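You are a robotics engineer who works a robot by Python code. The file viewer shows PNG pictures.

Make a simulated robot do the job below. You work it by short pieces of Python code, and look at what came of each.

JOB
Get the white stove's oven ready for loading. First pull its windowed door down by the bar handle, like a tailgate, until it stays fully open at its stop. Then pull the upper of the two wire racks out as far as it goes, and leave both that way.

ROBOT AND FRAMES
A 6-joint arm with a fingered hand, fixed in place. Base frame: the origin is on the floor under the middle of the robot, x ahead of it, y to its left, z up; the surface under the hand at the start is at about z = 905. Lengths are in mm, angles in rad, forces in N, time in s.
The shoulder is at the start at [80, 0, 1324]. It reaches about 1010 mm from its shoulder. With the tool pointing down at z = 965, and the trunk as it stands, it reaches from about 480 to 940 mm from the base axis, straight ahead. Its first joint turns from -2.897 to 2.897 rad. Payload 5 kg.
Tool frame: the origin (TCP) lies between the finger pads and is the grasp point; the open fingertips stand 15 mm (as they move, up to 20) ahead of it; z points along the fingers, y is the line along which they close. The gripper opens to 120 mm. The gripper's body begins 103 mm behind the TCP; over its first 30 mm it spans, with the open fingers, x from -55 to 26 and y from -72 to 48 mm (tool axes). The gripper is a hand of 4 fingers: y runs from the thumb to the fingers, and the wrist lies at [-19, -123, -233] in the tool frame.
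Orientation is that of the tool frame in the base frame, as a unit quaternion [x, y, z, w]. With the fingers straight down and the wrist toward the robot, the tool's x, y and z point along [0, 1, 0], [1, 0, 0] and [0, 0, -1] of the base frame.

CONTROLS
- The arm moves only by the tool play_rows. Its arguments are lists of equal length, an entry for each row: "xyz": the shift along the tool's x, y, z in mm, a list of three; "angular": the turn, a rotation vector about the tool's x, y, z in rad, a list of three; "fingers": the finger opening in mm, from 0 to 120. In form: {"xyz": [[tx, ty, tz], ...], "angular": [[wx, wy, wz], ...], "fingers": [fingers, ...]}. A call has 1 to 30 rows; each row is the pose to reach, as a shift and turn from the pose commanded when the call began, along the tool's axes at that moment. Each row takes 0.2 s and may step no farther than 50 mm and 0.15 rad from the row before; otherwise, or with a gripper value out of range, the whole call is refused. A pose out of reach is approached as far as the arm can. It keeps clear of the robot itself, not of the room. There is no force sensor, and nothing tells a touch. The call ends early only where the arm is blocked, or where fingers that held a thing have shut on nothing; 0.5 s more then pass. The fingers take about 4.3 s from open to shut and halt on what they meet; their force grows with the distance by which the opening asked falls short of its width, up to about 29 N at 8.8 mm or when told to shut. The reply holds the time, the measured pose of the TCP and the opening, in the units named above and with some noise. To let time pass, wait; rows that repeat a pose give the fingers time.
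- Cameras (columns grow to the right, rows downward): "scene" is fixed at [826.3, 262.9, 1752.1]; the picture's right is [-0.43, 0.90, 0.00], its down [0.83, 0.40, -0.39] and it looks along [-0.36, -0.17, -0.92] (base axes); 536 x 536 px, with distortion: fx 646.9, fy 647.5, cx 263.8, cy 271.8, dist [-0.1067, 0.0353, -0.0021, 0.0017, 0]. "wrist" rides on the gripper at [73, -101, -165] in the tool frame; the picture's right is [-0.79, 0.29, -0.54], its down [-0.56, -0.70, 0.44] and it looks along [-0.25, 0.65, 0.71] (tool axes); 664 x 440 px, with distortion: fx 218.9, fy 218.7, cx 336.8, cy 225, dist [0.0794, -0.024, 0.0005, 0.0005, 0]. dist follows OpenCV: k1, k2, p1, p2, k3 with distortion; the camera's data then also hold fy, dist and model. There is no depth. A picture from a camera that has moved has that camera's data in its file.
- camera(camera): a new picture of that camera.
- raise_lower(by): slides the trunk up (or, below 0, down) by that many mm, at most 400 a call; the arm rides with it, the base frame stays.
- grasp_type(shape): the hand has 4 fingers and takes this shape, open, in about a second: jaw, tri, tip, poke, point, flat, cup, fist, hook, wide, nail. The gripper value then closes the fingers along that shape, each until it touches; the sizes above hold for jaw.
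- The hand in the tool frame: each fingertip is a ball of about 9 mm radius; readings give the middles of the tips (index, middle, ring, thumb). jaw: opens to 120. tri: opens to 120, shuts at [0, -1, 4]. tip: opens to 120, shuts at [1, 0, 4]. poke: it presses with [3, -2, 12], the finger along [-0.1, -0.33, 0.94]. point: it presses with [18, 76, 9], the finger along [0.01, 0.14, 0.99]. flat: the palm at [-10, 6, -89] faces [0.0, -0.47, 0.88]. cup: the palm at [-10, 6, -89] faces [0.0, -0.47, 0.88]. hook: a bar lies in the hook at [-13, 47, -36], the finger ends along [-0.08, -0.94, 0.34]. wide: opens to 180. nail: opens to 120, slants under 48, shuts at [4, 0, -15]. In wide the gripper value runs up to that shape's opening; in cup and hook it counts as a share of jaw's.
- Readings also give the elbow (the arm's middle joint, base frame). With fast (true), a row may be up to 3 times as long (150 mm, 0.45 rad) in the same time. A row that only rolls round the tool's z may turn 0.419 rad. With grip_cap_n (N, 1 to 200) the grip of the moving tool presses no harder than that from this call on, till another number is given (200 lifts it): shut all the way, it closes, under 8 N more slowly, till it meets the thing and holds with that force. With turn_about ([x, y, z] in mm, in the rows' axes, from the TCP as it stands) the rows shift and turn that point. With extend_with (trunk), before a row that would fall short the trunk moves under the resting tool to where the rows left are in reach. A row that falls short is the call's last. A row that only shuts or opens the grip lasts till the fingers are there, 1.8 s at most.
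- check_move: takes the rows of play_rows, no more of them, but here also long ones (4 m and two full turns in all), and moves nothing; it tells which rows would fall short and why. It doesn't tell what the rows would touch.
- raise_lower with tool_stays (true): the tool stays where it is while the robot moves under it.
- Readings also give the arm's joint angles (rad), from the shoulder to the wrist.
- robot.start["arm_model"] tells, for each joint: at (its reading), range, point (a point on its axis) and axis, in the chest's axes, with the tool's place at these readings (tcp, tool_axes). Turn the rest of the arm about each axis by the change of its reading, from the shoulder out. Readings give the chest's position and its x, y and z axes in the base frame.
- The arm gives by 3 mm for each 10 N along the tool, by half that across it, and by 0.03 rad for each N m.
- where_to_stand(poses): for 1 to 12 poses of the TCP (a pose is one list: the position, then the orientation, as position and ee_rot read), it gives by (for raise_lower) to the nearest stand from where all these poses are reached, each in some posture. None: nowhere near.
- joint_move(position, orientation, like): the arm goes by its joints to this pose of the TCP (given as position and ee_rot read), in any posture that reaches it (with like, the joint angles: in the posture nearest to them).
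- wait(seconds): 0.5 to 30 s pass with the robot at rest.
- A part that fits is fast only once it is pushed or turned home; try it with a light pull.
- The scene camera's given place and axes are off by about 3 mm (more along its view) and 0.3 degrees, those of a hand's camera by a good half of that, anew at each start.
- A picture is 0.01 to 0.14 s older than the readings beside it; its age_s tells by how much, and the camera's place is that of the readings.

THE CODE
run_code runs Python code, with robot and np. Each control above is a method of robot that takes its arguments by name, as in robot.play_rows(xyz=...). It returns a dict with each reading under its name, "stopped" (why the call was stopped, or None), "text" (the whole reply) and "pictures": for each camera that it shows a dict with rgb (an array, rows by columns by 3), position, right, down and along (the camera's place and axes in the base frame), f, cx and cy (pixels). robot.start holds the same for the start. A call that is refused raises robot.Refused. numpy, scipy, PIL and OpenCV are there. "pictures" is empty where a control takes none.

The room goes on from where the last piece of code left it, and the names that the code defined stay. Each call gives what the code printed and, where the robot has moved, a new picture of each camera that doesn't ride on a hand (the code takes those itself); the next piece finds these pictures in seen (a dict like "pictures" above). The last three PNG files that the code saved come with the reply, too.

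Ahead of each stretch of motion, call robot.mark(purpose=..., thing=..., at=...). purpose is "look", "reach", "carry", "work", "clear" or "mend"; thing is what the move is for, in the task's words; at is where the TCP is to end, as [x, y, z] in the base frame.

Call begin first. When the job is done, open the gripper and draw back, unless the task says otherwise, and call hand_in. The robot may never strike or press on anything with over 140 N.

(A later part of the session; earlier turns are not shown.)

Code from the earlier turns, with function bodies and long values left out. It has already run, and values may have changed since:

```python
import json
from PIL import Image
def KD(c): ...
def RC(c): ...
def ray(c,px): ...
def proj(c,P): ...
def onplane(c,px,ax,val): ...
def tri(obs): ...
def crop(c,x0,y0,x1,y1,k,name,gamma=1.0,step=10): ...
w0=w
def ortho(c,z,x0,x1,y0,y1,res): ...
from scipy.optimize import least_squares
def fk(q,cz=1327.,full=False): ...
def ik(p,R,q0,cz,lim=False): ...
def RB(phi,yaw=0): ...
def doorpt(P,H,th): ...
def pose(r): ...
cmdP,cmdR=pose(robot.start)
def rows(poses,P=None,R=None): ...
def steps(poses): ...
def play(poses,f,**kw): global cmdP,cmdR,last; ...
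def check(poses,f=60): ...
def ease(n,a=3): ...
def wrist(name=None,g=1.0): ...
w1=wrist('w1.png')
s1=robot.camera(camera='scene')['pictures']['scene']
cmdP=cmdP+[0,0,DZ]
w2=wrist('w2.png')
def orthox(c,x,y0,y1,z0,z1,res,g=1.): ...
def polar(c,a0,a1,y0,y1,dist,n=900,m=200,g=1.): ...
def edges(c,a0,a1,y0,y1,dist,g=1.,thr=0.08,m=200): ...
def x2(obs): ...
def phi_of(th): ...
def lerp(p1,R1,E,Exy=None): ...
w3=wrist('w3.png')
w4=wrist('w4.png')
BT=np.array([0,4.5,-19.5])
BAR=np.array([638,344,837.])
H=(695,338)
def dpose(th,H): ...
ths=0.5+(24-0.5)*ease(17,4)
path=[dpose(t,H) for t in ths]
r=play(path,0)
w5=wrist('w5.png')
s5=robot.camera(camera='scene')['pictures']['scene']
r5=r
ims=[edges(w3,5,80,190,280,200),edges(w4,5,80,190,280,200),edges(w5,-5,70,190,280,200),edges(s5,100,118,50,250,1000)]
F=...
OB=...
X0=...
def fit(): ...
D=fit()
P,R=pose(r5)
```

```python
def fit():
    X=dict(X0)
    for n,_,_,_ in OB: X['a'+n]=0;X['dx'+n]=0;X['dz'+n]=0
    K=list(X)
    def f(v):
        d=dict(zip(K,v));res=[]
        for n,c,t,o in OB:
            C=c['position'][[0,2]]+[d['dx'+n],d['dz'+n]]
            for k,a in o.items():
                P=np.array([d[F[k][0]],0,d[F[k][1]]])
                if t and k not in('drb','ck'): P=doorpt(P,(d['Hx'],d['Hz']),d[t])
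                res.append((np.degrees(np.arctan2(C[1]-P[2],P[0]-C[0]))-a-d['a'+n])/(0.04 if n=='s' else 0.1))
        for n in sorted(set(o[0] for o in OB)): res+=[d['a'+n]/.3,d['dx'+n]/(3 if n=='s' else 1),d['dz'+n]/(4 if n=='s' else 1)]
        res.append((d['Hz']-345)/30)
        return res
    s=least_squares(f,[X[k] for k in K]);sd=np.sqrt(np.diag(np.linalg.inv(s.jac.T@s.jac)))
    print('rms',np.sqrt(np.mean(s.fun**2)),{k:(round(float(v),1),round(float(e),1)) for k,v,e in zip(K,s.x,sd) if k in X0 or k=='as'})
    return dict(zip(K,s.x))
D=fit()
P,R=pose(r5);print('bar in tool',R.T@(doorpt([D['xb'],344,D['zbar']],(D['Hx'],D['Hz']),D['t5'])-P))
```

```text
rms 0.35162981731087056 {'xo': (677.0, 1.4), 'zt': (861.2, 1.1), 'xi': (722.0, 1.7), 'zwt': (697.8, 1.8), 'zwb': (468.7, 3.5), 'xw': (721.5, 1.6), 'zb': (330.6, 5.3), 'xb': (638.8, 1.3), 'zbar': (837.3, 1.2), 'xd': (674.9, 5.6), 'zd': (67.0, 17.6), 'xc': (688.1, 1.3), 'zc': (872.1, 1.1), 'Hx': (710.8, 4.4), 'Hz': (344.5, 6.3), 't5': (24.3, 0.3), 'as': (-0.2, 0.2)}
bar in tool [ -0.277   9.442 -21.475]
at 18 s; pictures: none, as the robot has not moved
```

```python
def arc(t0,t1,H,n,a=3):
    p0,_=dpose(t0,H);off=cmdP-p0;out=[]
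    for i,s in enumerate(ease(n,a)):
        p,R=dpose(t0+(t1-t0)*s,H);out.append((p+off*max(0,1-(i+1)/5),R))
    return out
H=(713,341);BAR=np.array([638.8,344,837.3]);BT=np.array([0,4.5,-20.])
path=arc(24,54,H,17);print(steps(path))
r=play(path,0)
w6=wrist('w6.png');s6=robot.camera(camera='scene')['pictures']['scene'];r6=r
Image.fromarray(np.hstack([edges(w6,-15,55,190,280,200),edges(s6,100,125,50,250,1150)])).save('a.png');print(w6['position'])
```

```text
(np.float64(18.44336305501396), 0.009677073080364617)
time_s: 21.8
position: [288.0, 341.6, 580.6]
ee_rot: [0.431, -0.432, 0.56, -0.56]
finger_gap: 8.6
shape: jaw
fingertips: [[11.0, 11.3, 4.5], [-13.3, 2.3, 1.9], [-35.8, 6.5, -2.3], [1.1, -2.9, -0.5]]
joint angles: [-1.703, -0.038, 0.0, 1.724, -1.194, -1.735, -1.628]
elbow: [77.5, 24.1, 634.1]
joints allow a turn about the tool's z of: [2.967, -0.524]
trunk travel left (down, up): [-323.0, 517.0]
chest position: [0.3, 1.1, 1048.0]
chest axes: [[1.0, -0.0003, -0.0009], [0.0003, 1.0, -0.0004], [0.0009, 0.0004, 1.0]]
stopped None | meas-cmd [ 1.8 -2.4 -1.4] [ 0.001 -0.01  -0.001]
[104.9 269.4 636.7]
at 22 s; pictures: scene, w6.png, a.png
```

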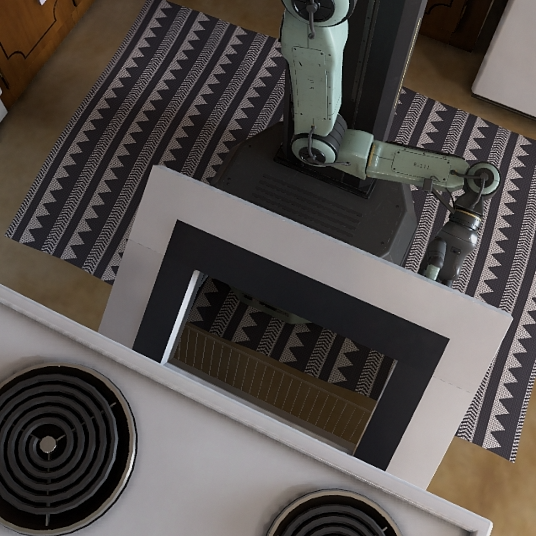

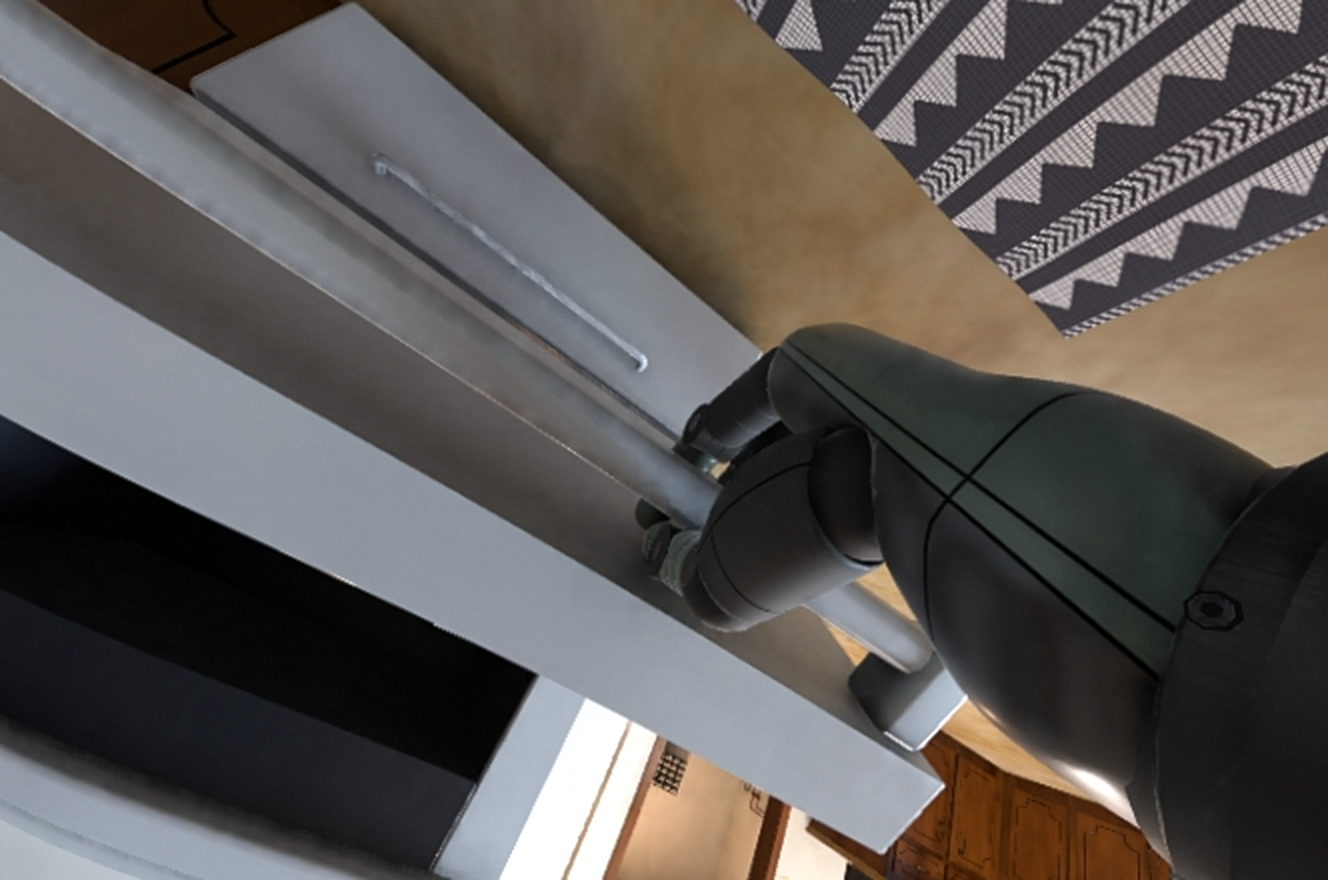

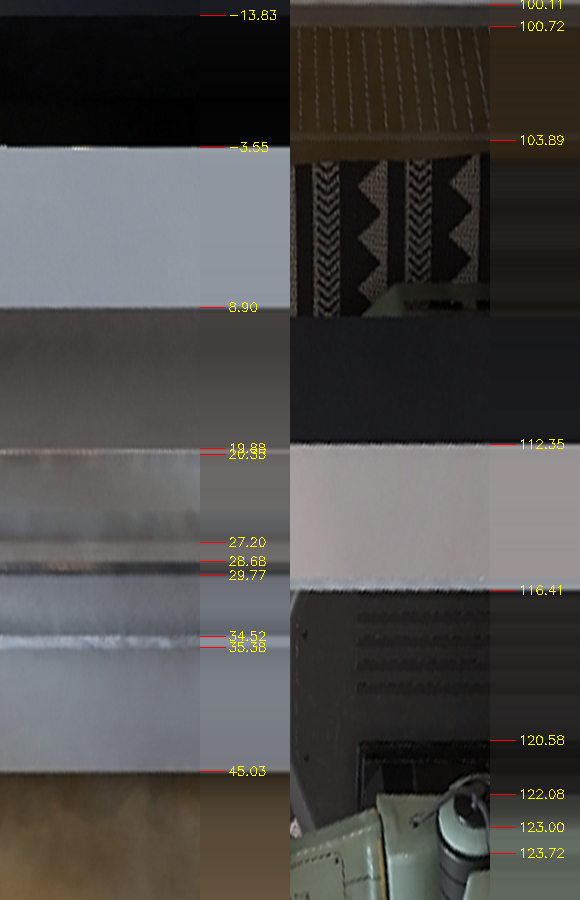

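```python
OB+=[('w6',w6,'t6',dict(top=8.9,topi=-3.55,bar=(19.88+27.2)/2,bot=28.68,drb=45.03)),('s',s6,'t6',dict(top=116.41,wti=108.82,wb=100.72))]
X0['t6']=54;D=fit()
P,R=pose(r6);print('bar in tool',R.T@(doorpt([D['xb'],344,D['zbar']],(D['Hx'],D['Hz']),D['t6'])-P))
for t in (80,85,90): print(t,doorpt([D['xb'],344,D['zbar']],(D['Hx'],D['Hz']),t),doorpt([D['xo'],344,D['zt']],(D['Hx'],D['Hz']),t))
```

```text
rms 0.7870657932690139 {'xo': (676.7, 1.2), 'zt': (863.7, 0.8), 'xi': (721.7, 1.5), 'zwt': (702.0, 1.4), 'zwb': (481.3, 2.3), 'xw': (721.0, 1.4), 'zb': (347.7, 3.9), 'xb': (639.0, 1.1), 'zbar': (839.6, 0.9), 'xd': (688.7, 3.4), 'zd': (43.4, 7.9), 'xc': (688.0, 1.2), 'zc': (874.6, 0.9), 'Hx': (716.9, 2.6), 'Hz': (339.7, 3.0), 't5': (24.0, 0.1), 't6': (54.6, 0.3), 'as': (-0.3, 0.1)}
bar in tool [ -2.362   8.551 -26.922]
80 [211.086 344.    349.738] [193.911 344.    391.116]
85 [212.137 344.    305.612] [191.421 344.    345.336]
90 [217.03  344.    261.745] [192.93  344.    299.512]
at 22 s; pictures: none, as the robot has not moved
```

```python
print(tri([(w5,(447.5,374)),(s5,(514,383.5))]),tri([(w5,(413,383.5)),(s5,(509.5,405))]))
for yl in (501,504):
    print(yl,'w3',onplane(w3,(432,370.5),1,yl),'w2',onplane(w2,(390.5,361.5),1,yl))
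    print('w5',onplane(w5,(447.5,374),1,yl),onplane(w5,(413,383.5),1,yl))
    print('w6',onplane(w6,(472,393),1,yl),onplane(w6,(441.5,427),1,yl))
for o in OB: o[3].pop('drb',None)
OB[-2][3].pop('bot');OB[-1][3].pop('wb');D=fit()
P,R=pose(r6);print('bar in tool',R.T@(doorpt([D['xb'],344,D['zbar']],(D['Hx'],D['Hz']),D['t6'])-P))
for t in (D['t6'],80,85,90): print(t,doorpt([D['xb'],344,D['zbar']],(D['Hx'],D['Hz']),t),doorpt([D['xo'],344,D['zt']],(D['Hx'],D['Hz']),t))
crop(w6,400,320,500,440,7,'c.png');crop(w3,390,300,490,400,7,'b.png')
```

```text
(array([463.682, 503.985, 802.907]), [3.2, 3.2]) (array([504.068, 503.129, 821.582]), [2.8, 2.8])
501 w3 [675.405 501.    861.593] w2 [673.505 501.    860.277]
w5 [465.003 501.    801.775] [505.601 501.    820.5  ]
w6 [264.265 501.    612.298] [288.167 501.    647.603]
504 w3 [677.941 504.    860.721] w2 [676.803 504.    859.107]
w5 [467.404 504.    801.203] [508.534 504.    820.174]
w6 [266.329 504.    611.982] [290.541 504.    647.745]
Traceback (most recent call last):
  File "code20", line 8, in <module>
    OB[-2][3].pop('bot');OB[-1][3].pop('wb');D=fit()
                                               ~~~^^
  File "code17", line 17, in fit
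    s=least_squares(f,[X[k] for k in K]);sd=np.sqrt(np.diag(np.linalg.inv(s.jac.T@s.jac)))
                                                            ~~~~~~~~~~~~~^^^^^^^^^^^^^^^
numpy.linalg.LinAlgError: Singular matrix
at 22 s; pictures: none, as the robot has not moved
```

```python
X0.pop('xd');X0.pop('zd');D=fit()
P,R=pose(r6);print('bar in tool',R.T@(doorpt([D['xb'],344,D['zbar']],(D['Hx'],D['Hz']),D['t6'])-P))
for t in (D['t6'],80,85,90): print(t,doorpt([D['xb'],344,D['zbar']],(D['Hx'],D['Hz']),t),doorpt([D['xo'],344,D['zt']],(D['Hx'],D['Hz']),t))
C=np.array([[677,861],[466.6,801.4],[265.6,612.1]])
for Hh in [(700,335),(700,355),(711,341),(717,340),(722,334),(722,345),(722,356),(712,355)]:
    print(Hh,np.linalg.norm(C-Hh,axis=1))
```

```text
rms 0.37901259416098354 {'xo': (676.6, 1.2), 'zt': (861.3, 1.0), 'xi': (721.6, 1.5), 'zwt': (698.5, 1.6), 'zwb': (469.5, 3.3), 'xw': (721.1, 1.5), 'zb': (331.8, 5.1), 'xb': (638.7, 1.1), 'zbar': (837.4, 1.0), 'xc': (687.9, 1.2), 'zc': (872.2, 1.0), 'Hx': (709.3, 3.9), 'Hz': (347.6, 5.5), 't5': (24.4, 0.2), 't6': (55.6, 0.7), 'as': (-0.3, 0.1)}
bar in tool [ -2.365   7.94  -25.481]
55.559632218310675 [265.387 344.    566.429] [267.152 344.    611.209]
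80 [214.618 344.    363.172] [197.697 344.    404.67 ]
85 [215.142 344.    320.003] [194.669 344.    359.867]
90 [219.427 344.    277.043] [195.557 344.    314.972]
(700, 335) [526.503 521.541 515.255]
(700, 355) [506.522 503.735 504.781]
(711, 341) [521.11  521.248 521.418]
(717, 340) [522.533 524.967 527.068]
(722, 334) [528.918 532.627 534.454]
(722, 345) [517.958 523.001 528.813]
(722, 356) [507.001 513.43  523.343]
(712, 355) [507.209 509.406 515.144]
at 22 s; pictures: none, as the robot has not moved
```

```python
H=(709,346);BT=np.array([0,6.5,-23.5]);BAR=np.array([638.7,344,837.4])
p54=phi_of(54)
def phi_of(th): return np.interp(th,[55,90],[p54,-22])
path=arc(55.3,75,H,12);print(steps(path))
r=play(path,0)
w7=wrist('w7.png');s7=robot.camera(camera='scene')['pictures']['scene'];r7=r
Image.fromarray(np.hstack([edges(w7,-25,45,190,280,200),edges(s7,100,125,50,250,1350)])).save('a.png');print(w7['position'])
```

```text
(np.float64(18.33832283527637), 0.008110858298242422)
time_s: 24.7
position: [242.2, 342.2, 420.7]
ee_rot: [-0.408, 0.411, -0.574, 0.579]
finger_gap: 4.5
shape: jaw
fingertips: [[10.2, 11.1, 5.3], [-14.6, 2.1, 2.0], [-35.8, 6.5, -2.3], [1.5, -0.2, -1.6]]
joint angles: [-1.838, 0.124, 0.0, 0.972, -1.176, -1.649, -1.031]
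elbow: [55.2, 85.5, 645.6]
joints allow a turn about the tool's z of: [1.571, -0.524]
trunk travel left (down, up): [-323.0, 517.0]
chest position: [0.5, 0.4, 1049.6]
chest axes: [[1.0, -0.0001, -0.0008], [0.0001, 1.0, -0.0004], [0.0008, 0.0004, 1.0]]
stopped None | meas-cmd [ 5.9 -1.8  1.7] [ 0.008 -0.01   0.003]
[ 54.2 268.4 461.7]
at 25 s; pictures: scene, w7.png, a.png
```

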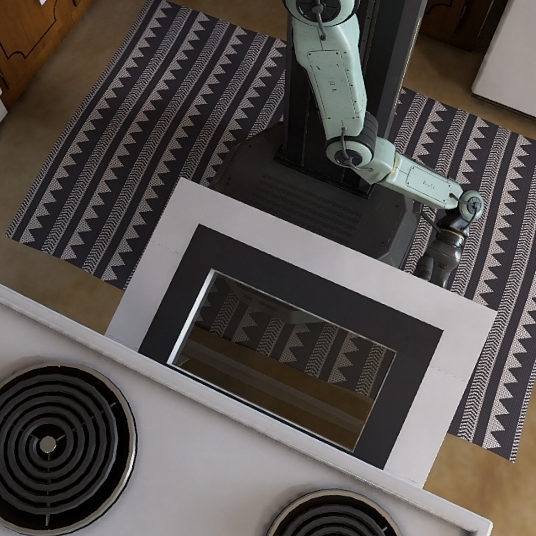

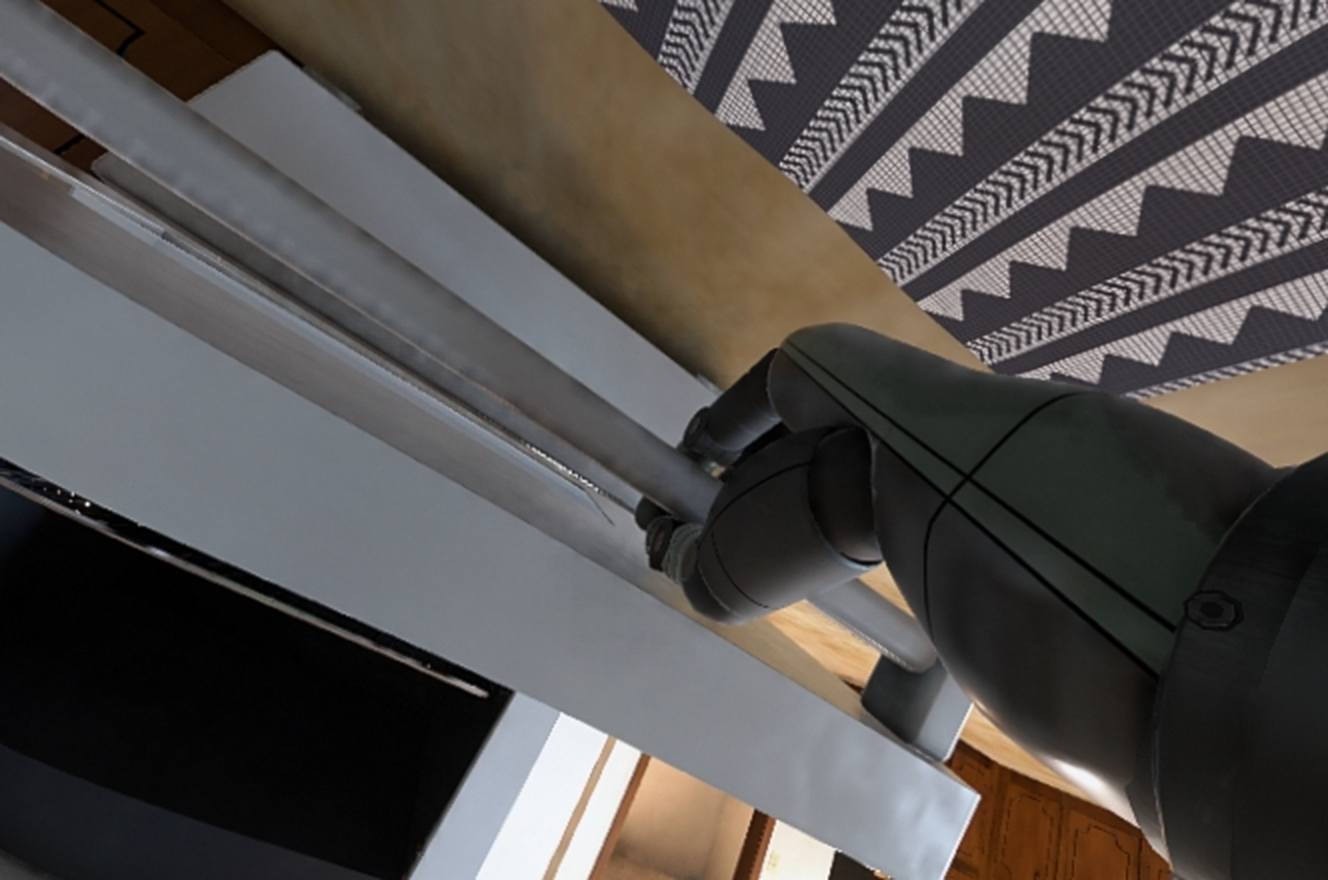

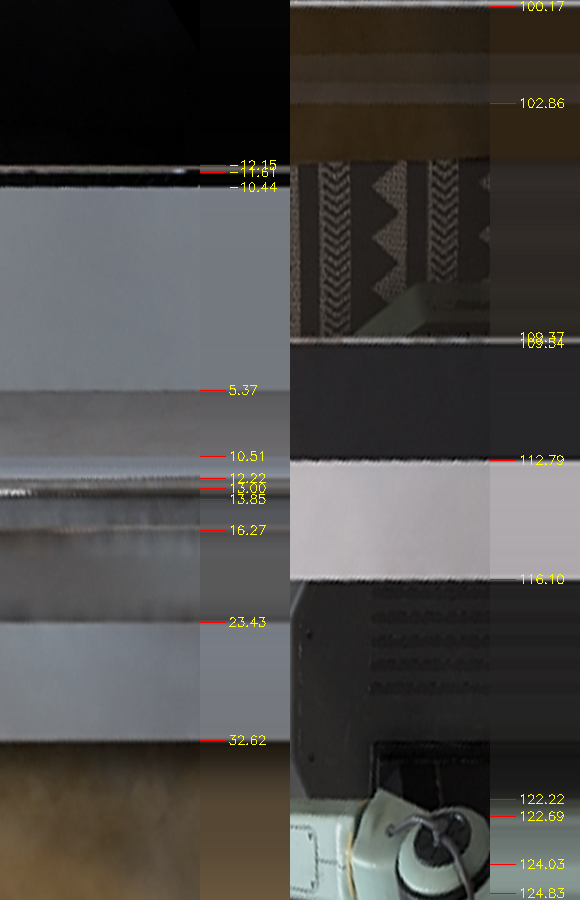

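```python
OB+=[('w7',w7,'t7',dict(top=5.37,topi=-10.44,bar=(15.8+23.43)/2)),('s',s7,'t7',dict(topi=116.1,wti=109.54))]
X0['t7']=75;D=fit()
P,R=pose(r7);print('bar in tool',R.T@(doorpt([D['xb'],344,D['zbar']],(D['Hx'],D['Hz']),D['t7'])-P))
print(onplane(w7,(490,397.5),1,503))
for t in (D['t7'],80,85,90): print(t,doorpt([D['xb'],344,D['zbar']],(D['Hx'],D['Hz']),t),doorpt([D['xo'],344,D['zt']],(D['Hx'],D['Hz']),t))
r=robot.raise_lower(by=-150,tool_stays=True);print(r['text'])
def cmdcheck(r):
    c=robot.check_move(xyz=[[0,0,0]],angular=[[0,0,0]],fingers=[0]);t=c['text']
    tips=np.array(json.loads(t[t.index('[['):t.index(']]')+2]))
    return (tips-np.array(r['fingertips'])@cmdR.T).mean(0)
print('cmd from check',cmdcheck(r),'mine',cmdP)
```

```text
rms 0.43752813779475286 {'xo': (676.2, 1.1), 'zt': (861.6, 0.9), 'xi': (721.1, 1.4), 'zwt': (699.4, 1.4), 'zwb': (470.8, 3.0), 'xw': (720.9, 1.4), 'zb': (334.0, 4.9), 'xb': (638.2, 1.0), 'zbar': (838.0, 0.9), 'xc': (687.5, 1.2), 'zc': (872.5, 1.0), 'Hx': (710.9, 3.4), 'Hz': (343.3, 3.7), 't5': (24.2, 0.2), 't6': (55.1, 0.5), 't7': (74.6, 0.6), 'as': (-0.2, 0.1)}
bar in tool [ -1.77    6.034 -31.217]
[200.032 503.    447.751]
74.57719633927587 [214.705 344.    404.736] [202.05  344.    447.637]
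80 [211.118 344.    357.567] [194.465 344.    399.08 ]
85 [211.774 344.    313.952] [191.566 344.    353.856]
90 [216.229 344.    270.56 ] [192.62  344.    308.551]
time_s: 27.4
position: [244.0, 342.1, 419.4]
ee_rot: [-0.41, 0.412, -0.572, 0.579]
finger_gap: 4.4
shape: jaw
fingertips: [[10.2, 11.1, 5.3], [-14.5, 2.1, 0.8], [-35.8, 6.5, -2.3], [1.1, 1.6, -1.5]]
joint angles: [-1.838, -0.016, 0.0, 1.609, -1.253, -1.822, -1.504]
elbow: [68.2, 30.8, 486.8]
trunk travel left (down, up): [-173.0, 667.0]
chest position: [0.4, 0.3, 898.2]
chest axes: [[1.0, -0.0001, -0.0009], [0.0001, 1.0, -0.0004], [0.0009, 0.0004, 1.0]]
cmd from check [236.501 342.5   419.361] mine [236.333 344.    418.958]
at 27 s; pictures: scene
```

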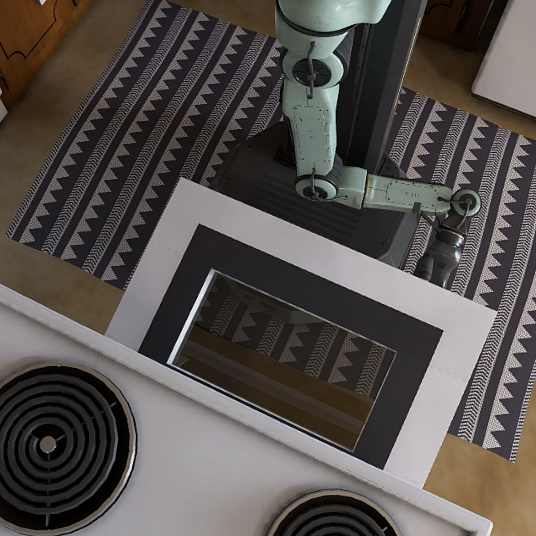

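```python
H=(710.5,344);BT=np.array([0,6.5,-27.]);BAR=np.array([638.3,343.5,837.8])
def door_th(c,px):
    P=onplane(c,px,1,503);return P,np.degrees(np.arctan2(H[0]-P[0],P[2]-H[1])-np.arctan2(H[0]-676.3,861.5-H[1]))
t=74.6
for t1,n in ((85.5,9),(87.7,3),(89.7,3)):
    r=play(arc(t,t1,H,n,2 if n>3 else 1),0);t=t1
    lag=r['position'][2]-cmdP[2];print('>>',t,lag)
    if lag>3.5 or r['stopped']: break
w8=wrist('w8.png');s8=robot.camera(camera='scene')['pictures']['scene'];r8=r
Image.fromarray(np.hstack([edges(w8,-35,35,190,280,200),edges(s8,100,125,50,250,1450)])).save('a.png');print(w8['position'])
```

```text
time_s: 29.5
position: [239.1, 341.6, 329.1]
ee_rot: [0.396, -0.397, 0.586, -0.585]
finger_gap: 3.0
shape: jaw
fingertips: [[8.1, 11.2, 5.3], [-14.5, 2.1, 0.8], [-35.8, 6.5, -2.3], [-0.1, 0.1, -1.5]]
joint angles: [-1.847, 0.058, 0.0, 1.213, -1.23, -1.747, -1.203]
elbow: [61.7, 61.4, 490.8]
joints allow a turn about the tool's z of: [0.698, -0.873]
trunk travel left (down, up): [-173.0, 667.0]
chest position: [-0.1, -0.1, 898.5]
chest axes: [[1.0, -0.0003, -0.0003], [0.0003, 1.0, 0.0002], [0.0003, -0.0002, 1.0]]
stopped None | meas-cmd [ 3.7 -1.9  2.6] [ 0.    -0.014 -0.002]
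>> 85.5 2.590473635795945
time_s: 30.4
position: [241.5, 341.5, 310.9]
ee_rot: [-0.394, 0.395, -0.586, 0.587]
finger_gap: 3.0
shape: jaw
fingertips: [[8.1, 11.2, 5.3], [-13.7, 0.8, 1.1], [-35.8, 6.5, -2.3], [-0.1, 0.1, -1.5]]
joint angles: [-1.845, 0.08, 0.0, 1.124, -1.229, -1.721, -1.14]
elbow: [60.4, 66.8, 495.3]
joints allow a turn about the tool's z of: [0.698, -0.698]
trunk travel left (down, up): [-173.0, 667.0]
chest position: [0.0, -0.2, 897.8]
chest axes: [[1.0, -0.0001, -0.0003], [0.0001, 1.0, 0.0002], [0.0003, -0.0002, 1.0]]
stopped None | meas-cmd [ 4.6 -2.   3.3] [ 0.002 -0.012  0.   ]
>> 87.7 3.2860971855301955
time_s: 31.3
position: [241.8, 341.4, 300.9]
ee_rot: [-0.398, 0.397, -0.583, 0.587]
finger_gap: 4.1
shape: jaw
fingertips: [[7.7, 5.9, 4.1], [-13.2, -1.7, 0.2], [-35.8, 6.5, -2.3], [0.6, -6.9, -0.2]]
joint angles: [-1.84, 0.093, 0.0, 1.079, -1.216, -1.7, -1.112]
elbow: [58.9, 72.0, 491.1]
joints allow a turn about the tool's z of: [0.524, -0.524]
trunk travel left (down, up): [-173.0, 667.0]
chest position: [0.5, -1.0, 898.4]
chest axes: [[1.0, 0.0002, 0.0008], [-0.0002, 1.0, 0.0017], [-0.0008, -0.0017, 1.0]]
stopped None | meas-cmd [ 2.9 -2.1 10.4] [0.002 0.006 0.005]
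>> 89.7 10.398747494819304
[ 52.1 267.9 334.2]
at 31 s; pictures: scene, w8.png, a.png
```

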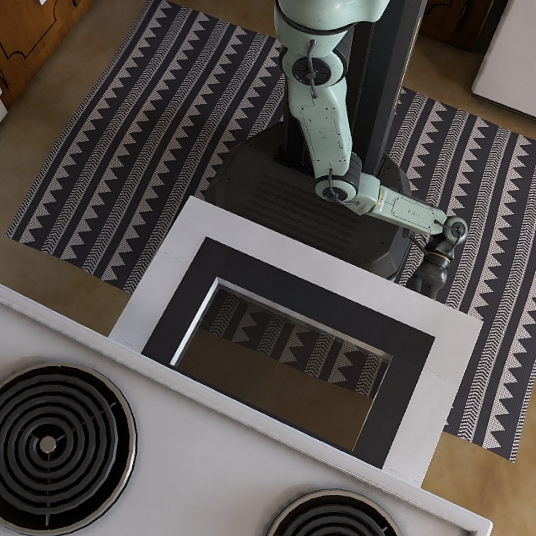

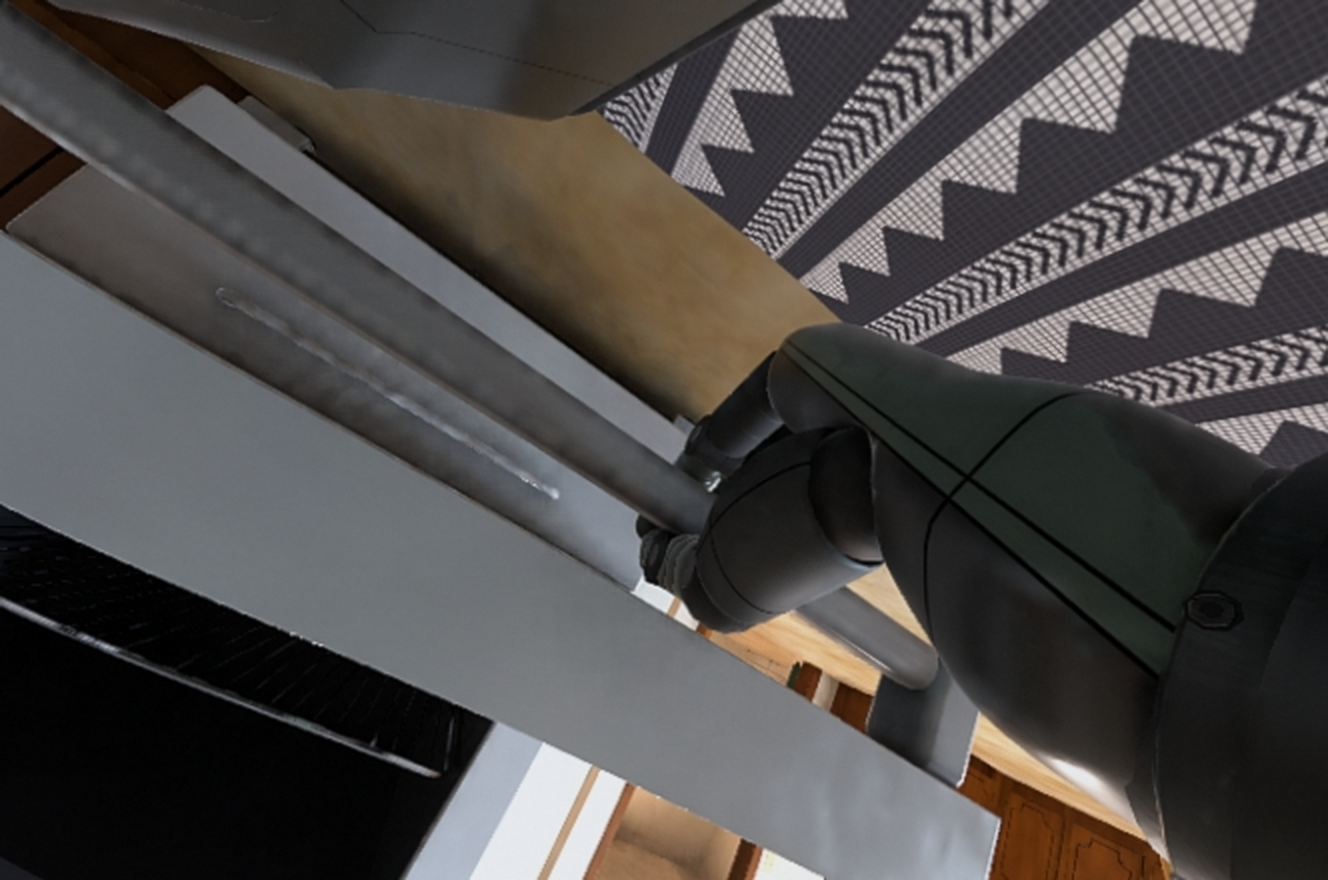

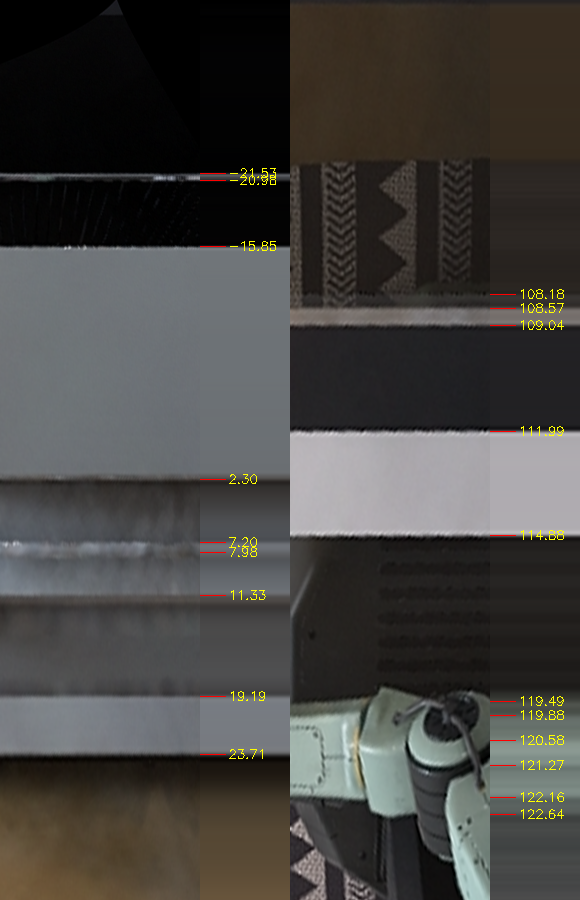

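```python
OB+=[('w8',w8,'t8',dict(top=2.2,topi=-15.85,bar=(11.33+19.19)/2)),('s',s8,'t8',dict(topi=114.88,wti=109.04))]
X0['t8']=88;D=fit()
P,R=pose(r8);Hf=(D['Hx'],D['Hz'])
barO=doorpt([D['xb'],343,D['zbar']],Hf,D['t8']);print('bar',barO,'in tool',R.T@(barO-P))
for k in ('xo','xi'): c=doorpt([D[k],343,D['zt']],Hf,D['t8']);print(k,c,R.T@(c-P),doorpt([D[k],343,D['zb']],Hf,D['t8']))
print(door_th(w8,(500,410)))
print('rack front',x2([(w7,-11.88),(w8,-21.25)]))
crop(w8,0,230,300,440,4,'a.png',gamma=0.4,step=20);crop(w7,0,210,300,440,4,'b.png',gamma=0.4,step=20)
crop(w2,40,0,380,230,4,'c.png',gamma=0.45,step=20)
```

```text
rms 0.43823362298536145 {'xo': (676.0, 1.1), 'zt': (861.6, 0.9), 'xi': (721.0, 1.3), 'zwt': (699.6, 1.4), 'zwb': (470.9, 2.9), 'xw': (720.9, 1.3), 'zb': (334.3, 4.8), 'xb': (638.2, 1.0), 'zbar': (837.9, 0.9), 'xc': (687.4, 1.1), 'zc': (872.5, 1.0), 'Hx': (710.8, 2.7), 'Hz': (342.9, 2.4), 't5': (24.2, 0.1), 't6': (55.0, 0.3), 't7': (74.5, 0.5), 't8': (87.7, 0.5), 'as': (-0.1, 0.1)}
bar [213.261 343.    289.9  ] in tool [ -1.734  -0.277 -30.576]
xo [191.133 343.    328.66 ] [ -1.933 -44.461 -36.876] [717.969 343.    307.816]
xi [192.912 343.    373.624] [ -2.014 -85.61  -18.663] [719.748 343.    352.78 ]
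(array([190.808, 503.   , 329.784]), np.float64(87.78587342829864))
rack front (array([763.9, 611. ]), array([-0., -0.]))
at 31 s; pictures: a.png, b.png, c.png
```

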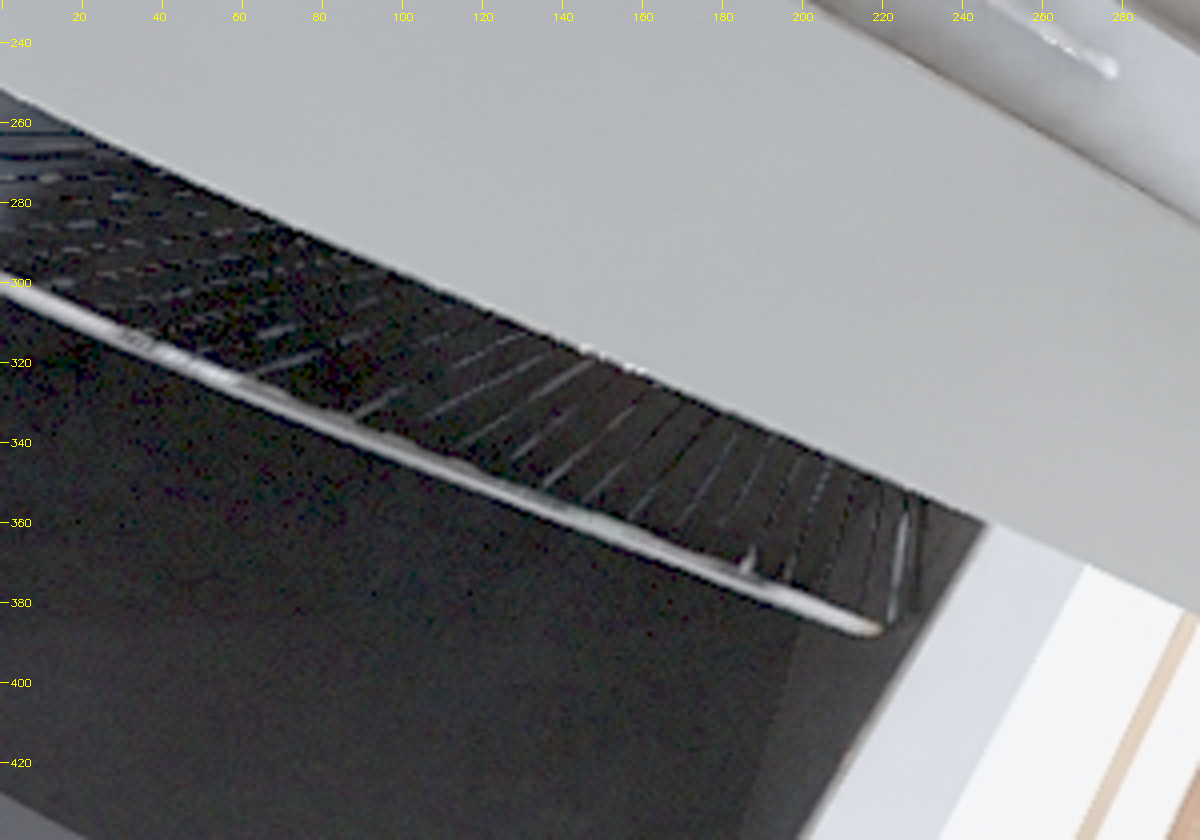

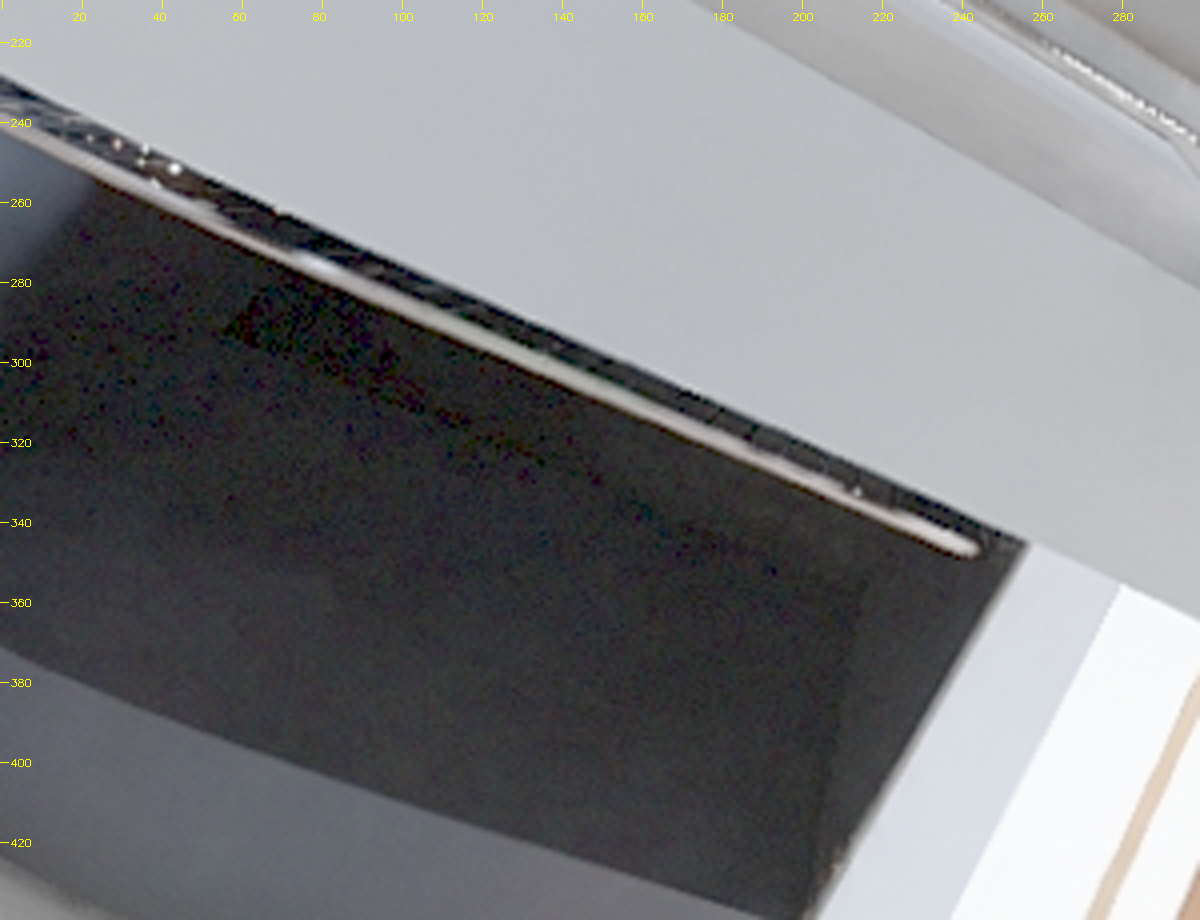

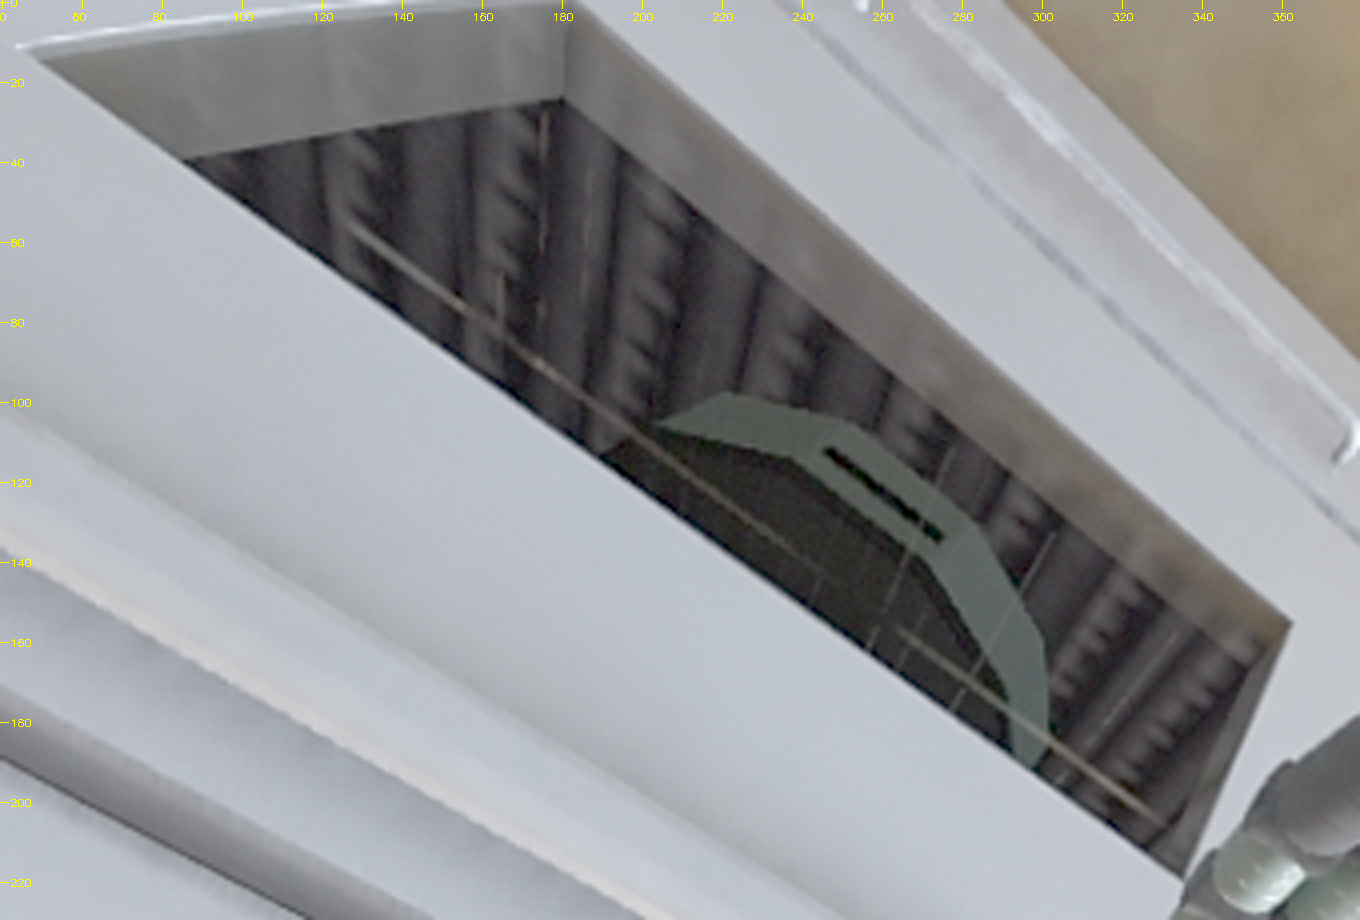

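```python
print('upper',x2([(w7,-11.88),(w8,-21.25),(w2,45.84)]))
print(onplane(w8,(220,387),0,748),onplane(w7,(244,347),0,748))
for cz in (898,1000):
  for y in (140,200,260):
    for phi in (-12,0):
        q=np.array([-.5,.3,0,1.8,-.5,-1.5,-2.7]);print('cz',cz,'y',y,'phi',phi)
        for x in (762,600,480,400):
            q,e=ik(np.array([x,y,608]),RB(phi),q,cz);_,_,pts=fk(q,cz,True)
            print('   ',x,q.round(2),round(e,3),'el',pts[3].round())
```

```text
upper (array([746.1, 605.7]), array([-1.6,  1.4,  0.3]))
[748.    411.52  602.373] [748.    410.051 605.405]
cz 898 y 140 phi -12
    762 [-0.36  0.29  0.    1.88 -0.36 -1.09 -2.81] 0.0 el [226.  54. 519.]
    600 [-0.54 -0.03  0.    2.31 -0.51 -1.25 -2.72] 0.0 el [103.  14. 489.]
    480 [-0.83 -0.27  0.    2.53 -0.75 -1.36 -2.52] 0.0 el [ 33. -52. 494.]
    400 [-1.18 -0.4   0.    2.61 -0.99 -1.55 -2.31] 0.0 el [  34. -113.  507.]
cz 898 y 140 phi 0
    762 [-0.34  0.4   0.    1.89 -0.28 -1.4  -2.88] 0.0 el [263.  65. 537.]
    600 [-0.51  0.1   0.    2.34 -0.4  -1.58 -2.82] 0.0 el [150.  39. 496.]
    480 [-0.76 -0.12  0.    2.59 -0.59 -1.69 -2.7 ] 0.0 el [ 73.  -7. 488.]
    400 [-1.07 -0.25  0.    2.71 -0.8  -1.8  -2.53] 0.0 el [ 50. -57. 493.]
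cz 898 y 200 phi -12
    762 [-0.47  0.35  0.    1.8  -0.48 -1.11 -2.7 ] 0.0 el [236.  80. 527.]
    600 [-0.69  0.05  0.    2.21 -0.64 -1.3  -2.61] 0.0 el [126.  37. 492.]
    480 [-0.98 -0.14  0.    2.42 -0.86 -1.46 -2.45] 0.0 el [ 69. -17. 489.]
    400 [-1.28 -0.23  0.    2.5  -1.06 -1.64 -2.31] 0.0 el [ 64. -54. 492.]
cz 898 y 200 phi 0
    762 [-0.46  0.45  0.    1.8  -0.36 -1.39 -2.79] 0.0 el [270.  93. 547.]
    600 [-0.65  0.17  0.    2.25 -0.51 -1.6  -2.73] 0.0 el [165.  65. 502.]
    480 [-0.92 -0.01  0.    2.48 -0.7  -1.74 -2.61] 0.0 el [101.  27. 490.]
    400 [-1.2  -0.11  0.    2.58 -0.89 -1.87 -2.5 ] 0.0 el [ 79.  -5. 488.]
cz 898 y 260 phi -12
    762 [-0.58  0.41  0.    1.69 -0.58 -1.12 -2.59] 0.0 el [247. 109. 540.]
    600 [-0.81  0.14  0.    2.1  -0.74 -1.34 -2.52] 0.0 el [146.  69. 499.]
    480 [-1.09 -0.02  0.    2.29 -0.93 -1.52 -2.4 ] 0.0 el [ 95.  28. 489.]
    400 [-1.34 -0.08  0.    2.36 -1.09 -1.69 -2.3 ] 0.0 el [ 81.   4. 488.]
cz 898 y 260 phi 0
    762 [-0.56  0.51  0.    1.7  -0.44 -1.38 -2.69] 0.0 el [277. 123. 560.]
    600 [-0.77  0.25  0.    2.13 -0.59 -1.61 -2.64] 0.0 el [179.  96. 512.]
    480 [-1.03  0.1   0.    2.35 -0.78 -1.77 -2.54] 0.0 el [120.  66. 496.]
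    400 [-1.27  0.03  0.    2.44 -0.94 -1.9  -2.46] 0.0 el [ 95.  47. 491.]
cz 1000 y 140 phi -12
    762 [-0.36  0.21  0.    1.68 -0.44 -0.83 -2.68] 0.0 el [195.  43. 609.]
    600 [-0.54 -0.14  0.    2.09 -0.6  -0.97 -2.52] 0.0 el [ 63. -10. 591.]
    480 [-0.83 -0.39  0.    2.28 -0.84 -1.11 -2.25] 0.0 el [  1. -87. 608.]
    400 [-1.18 -0.51  0.    2.36 -1.03 -1.35 -2.  ] 0.0 el [  17. -152.  625.]
cz 1000 y 140 phi 0
    762 [-0.34  0.29  0.    1.73 -0.3  -1.14 -2.8 ] 0.0 el [224.  51. 620.]
    600 [-0.51 -0.06  0.    2.16 -0.42 -1.27 -2.69] 0.0 el [ 95.   8. 590.]
    480 [-0.76 -0.3   0.    2.38 -0.6  -1.36 -2.48] 0.0 el [ 19. -59. 599.]
    400 [-1.07 -0.44  0.    2.48 -0.78 -1.5  -2.23] 0.0 el [  14. -123.  615.]
cz 1000 y 200 phi -12
    762 [-0.47  0.27  0.    1.6  -0.57 -0.87 -2.53] 0.0 el [209.  66. 617.]
    600 [-0.69 -0.06  0.    2.01 -0.73 -1.05 -2.39] 0.0 el [ 92.   9. 590.]
    480 [-0.98 -0.26  0.    2.19 -0.92 -1.25 -2.18] 0.0 el [ 43. -56. 596.]
    400 [-1.28 -0.35  0.    2.26 -1.06 -1.46 -2.  ] 0.0 el [  50. -100.  604.]
cz 1000 y 200 phi 0
    762 [-0.46  0.34  0.    1.65 -0.4  -1.15 -2.68] 0.0 el [236.  76. 629.]
    600 [-0.65  0.02  0.    2.08 -0.52 -1.32 -2.57] 0.0 el [119.  29. 593.]
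    480 [-0.92 -0.18  0.    2.29 -0.69 -1.46 -2.38] 0.0 el [ 58. -29. 592.]
    400 [-1.2  -0.29  0.    2.37 -0.84 -1.61 -2.2 ] 0.0 el [ 51. -74. 598.]
cz 1000 y 260 phi -12
    762 [-0.58  0.34  0.    1.49 -0.69 -0.9  -2.4 ] 0.0 el [225.  95. 629.]
    600 [-0.81  0.04  0.    1.9  -0.81 -1.13 -2.29] 0.0 el [118.  40. 594.]
    480 [-1.09 -0.13  0.    2.08 -0.97 -1.33 -2.13] 0.0 el [ 74. -13. 590.]
    400 [-1.34 -0.2   0.    2.14 -1.08 -1.53 -2.  ] 0.0 el [ 70. -42. 592.]
cz 1000 y 260 phi 0
    762 [-0.56  0.41  0.    1.54 -0.48 -1.15 -2.57] 0.0 el [249. 105. 642.]
    600 [-0.77  0.11  0.    1.97 -0.61 -1.36 -2.47] 0.0 el [141.  59. 599.]
    480 [-1.03 -0.06  0.    2.17 -0.76 -1.53 -2.31] 0.0 el [ 87.  12. 590.]
    400 [-1.27 -0.14  0.    2.25 -0.87 -1.68 -2.17] 0.0 el [ 75. -18. 591.]
at 31 s; pictures: none, as the robot has not moved
```

```python
Rr=RB(-22);barO[1]=343
seq=[(-1.5,-28,13),(0,-24,13),(0,-20,17),(0,-16,22),(0,-12,26),(0,-6,30),(0,2,30),(0,12,30),(0,23,30)]
path=[(barO-Rr@np.array([0,y,z]),Rr) for y,z,_ in seq];f=[s[2] for s in seq]
p=path[-1][0]
for dx,dz in ((-13,-2),(-25,0),(-32,5)): path.append((p+[dx,0,dz],Rr));f.append(30)
print(np.array([p for p,_ in path]).round(1));check(path,30)
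robot.mark(purpose='clear',thing='oven door bar handle',at=path[-1][0].round().tolist())
r=play(path,f)
w9=wrist('w9.png',0.7);s9=robot.camera(camera='scene')['pictures']['scene'];r9=r
Image.fromarray(np.hstack([edges(w9,-35,35,190,280,200),edges(s9,100,125,50,250,1450)])).save('a.png');print(w9['position'])
```

```text
[[239.8 343.  299. ]
 [235.5 343.  298.9]
 [231.8 343.  297.4]
 [228.1 343.  295.9]
 [224.4 343.  294.4]
 [218.8 343.  292.1]
 [211.4 343.  289.2]
 [202.1 343.  285.4]
 [191.9 343.  281.3]
 [178.9 343.  279.3]
 [166.9 343.  281.3]
 [159.9 343.  286.3]]
every row is in reach
fingertips at the last pose, as now bent (base frame): [[166.0, 334.0, 283.0], [160.0, 356.0, 288.0], [161.0, 377.0, 279.0], [158.0, 341.0, 292.0]]
time_s: 34.2
position: [161.8, 339.5, 287.5]
ee_rot: [0.397, -0.396, 0.586, -0.585]
finger_gap: 32.2
shape: jaw
fingertips: [[7.8, 25.1, 5.1], [-14.6, 24.5, 4.3], [-35.5, 24.9, 0.3], [0.7, -25.5, 2.9]]
joint angles: [-2.035, 0.201, 0.0, 0.887, -1.107, -1.834, -0.965]
elbow: [30.9, 105.3, 501.0]
joints allow a turn about the tool's z of: [0.349, -0.349]
trunk travel left (down, up): [-173.0, 667.0]
chest position: [-0.5, 0.9, 896.3]
chest axes: [[1.0, -0.0001, 0.0], [0.0001, 1.0, -0.0001], [0.0, 0.0001, 1.0]]
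stopped None | meas-cmd [ 1.9 -3.5  1.2] [-0.002  0.004 -0.   ]
[-28.1 267.4 321.8]
at 34 s; pictures: scene, w9.png, a.png
```

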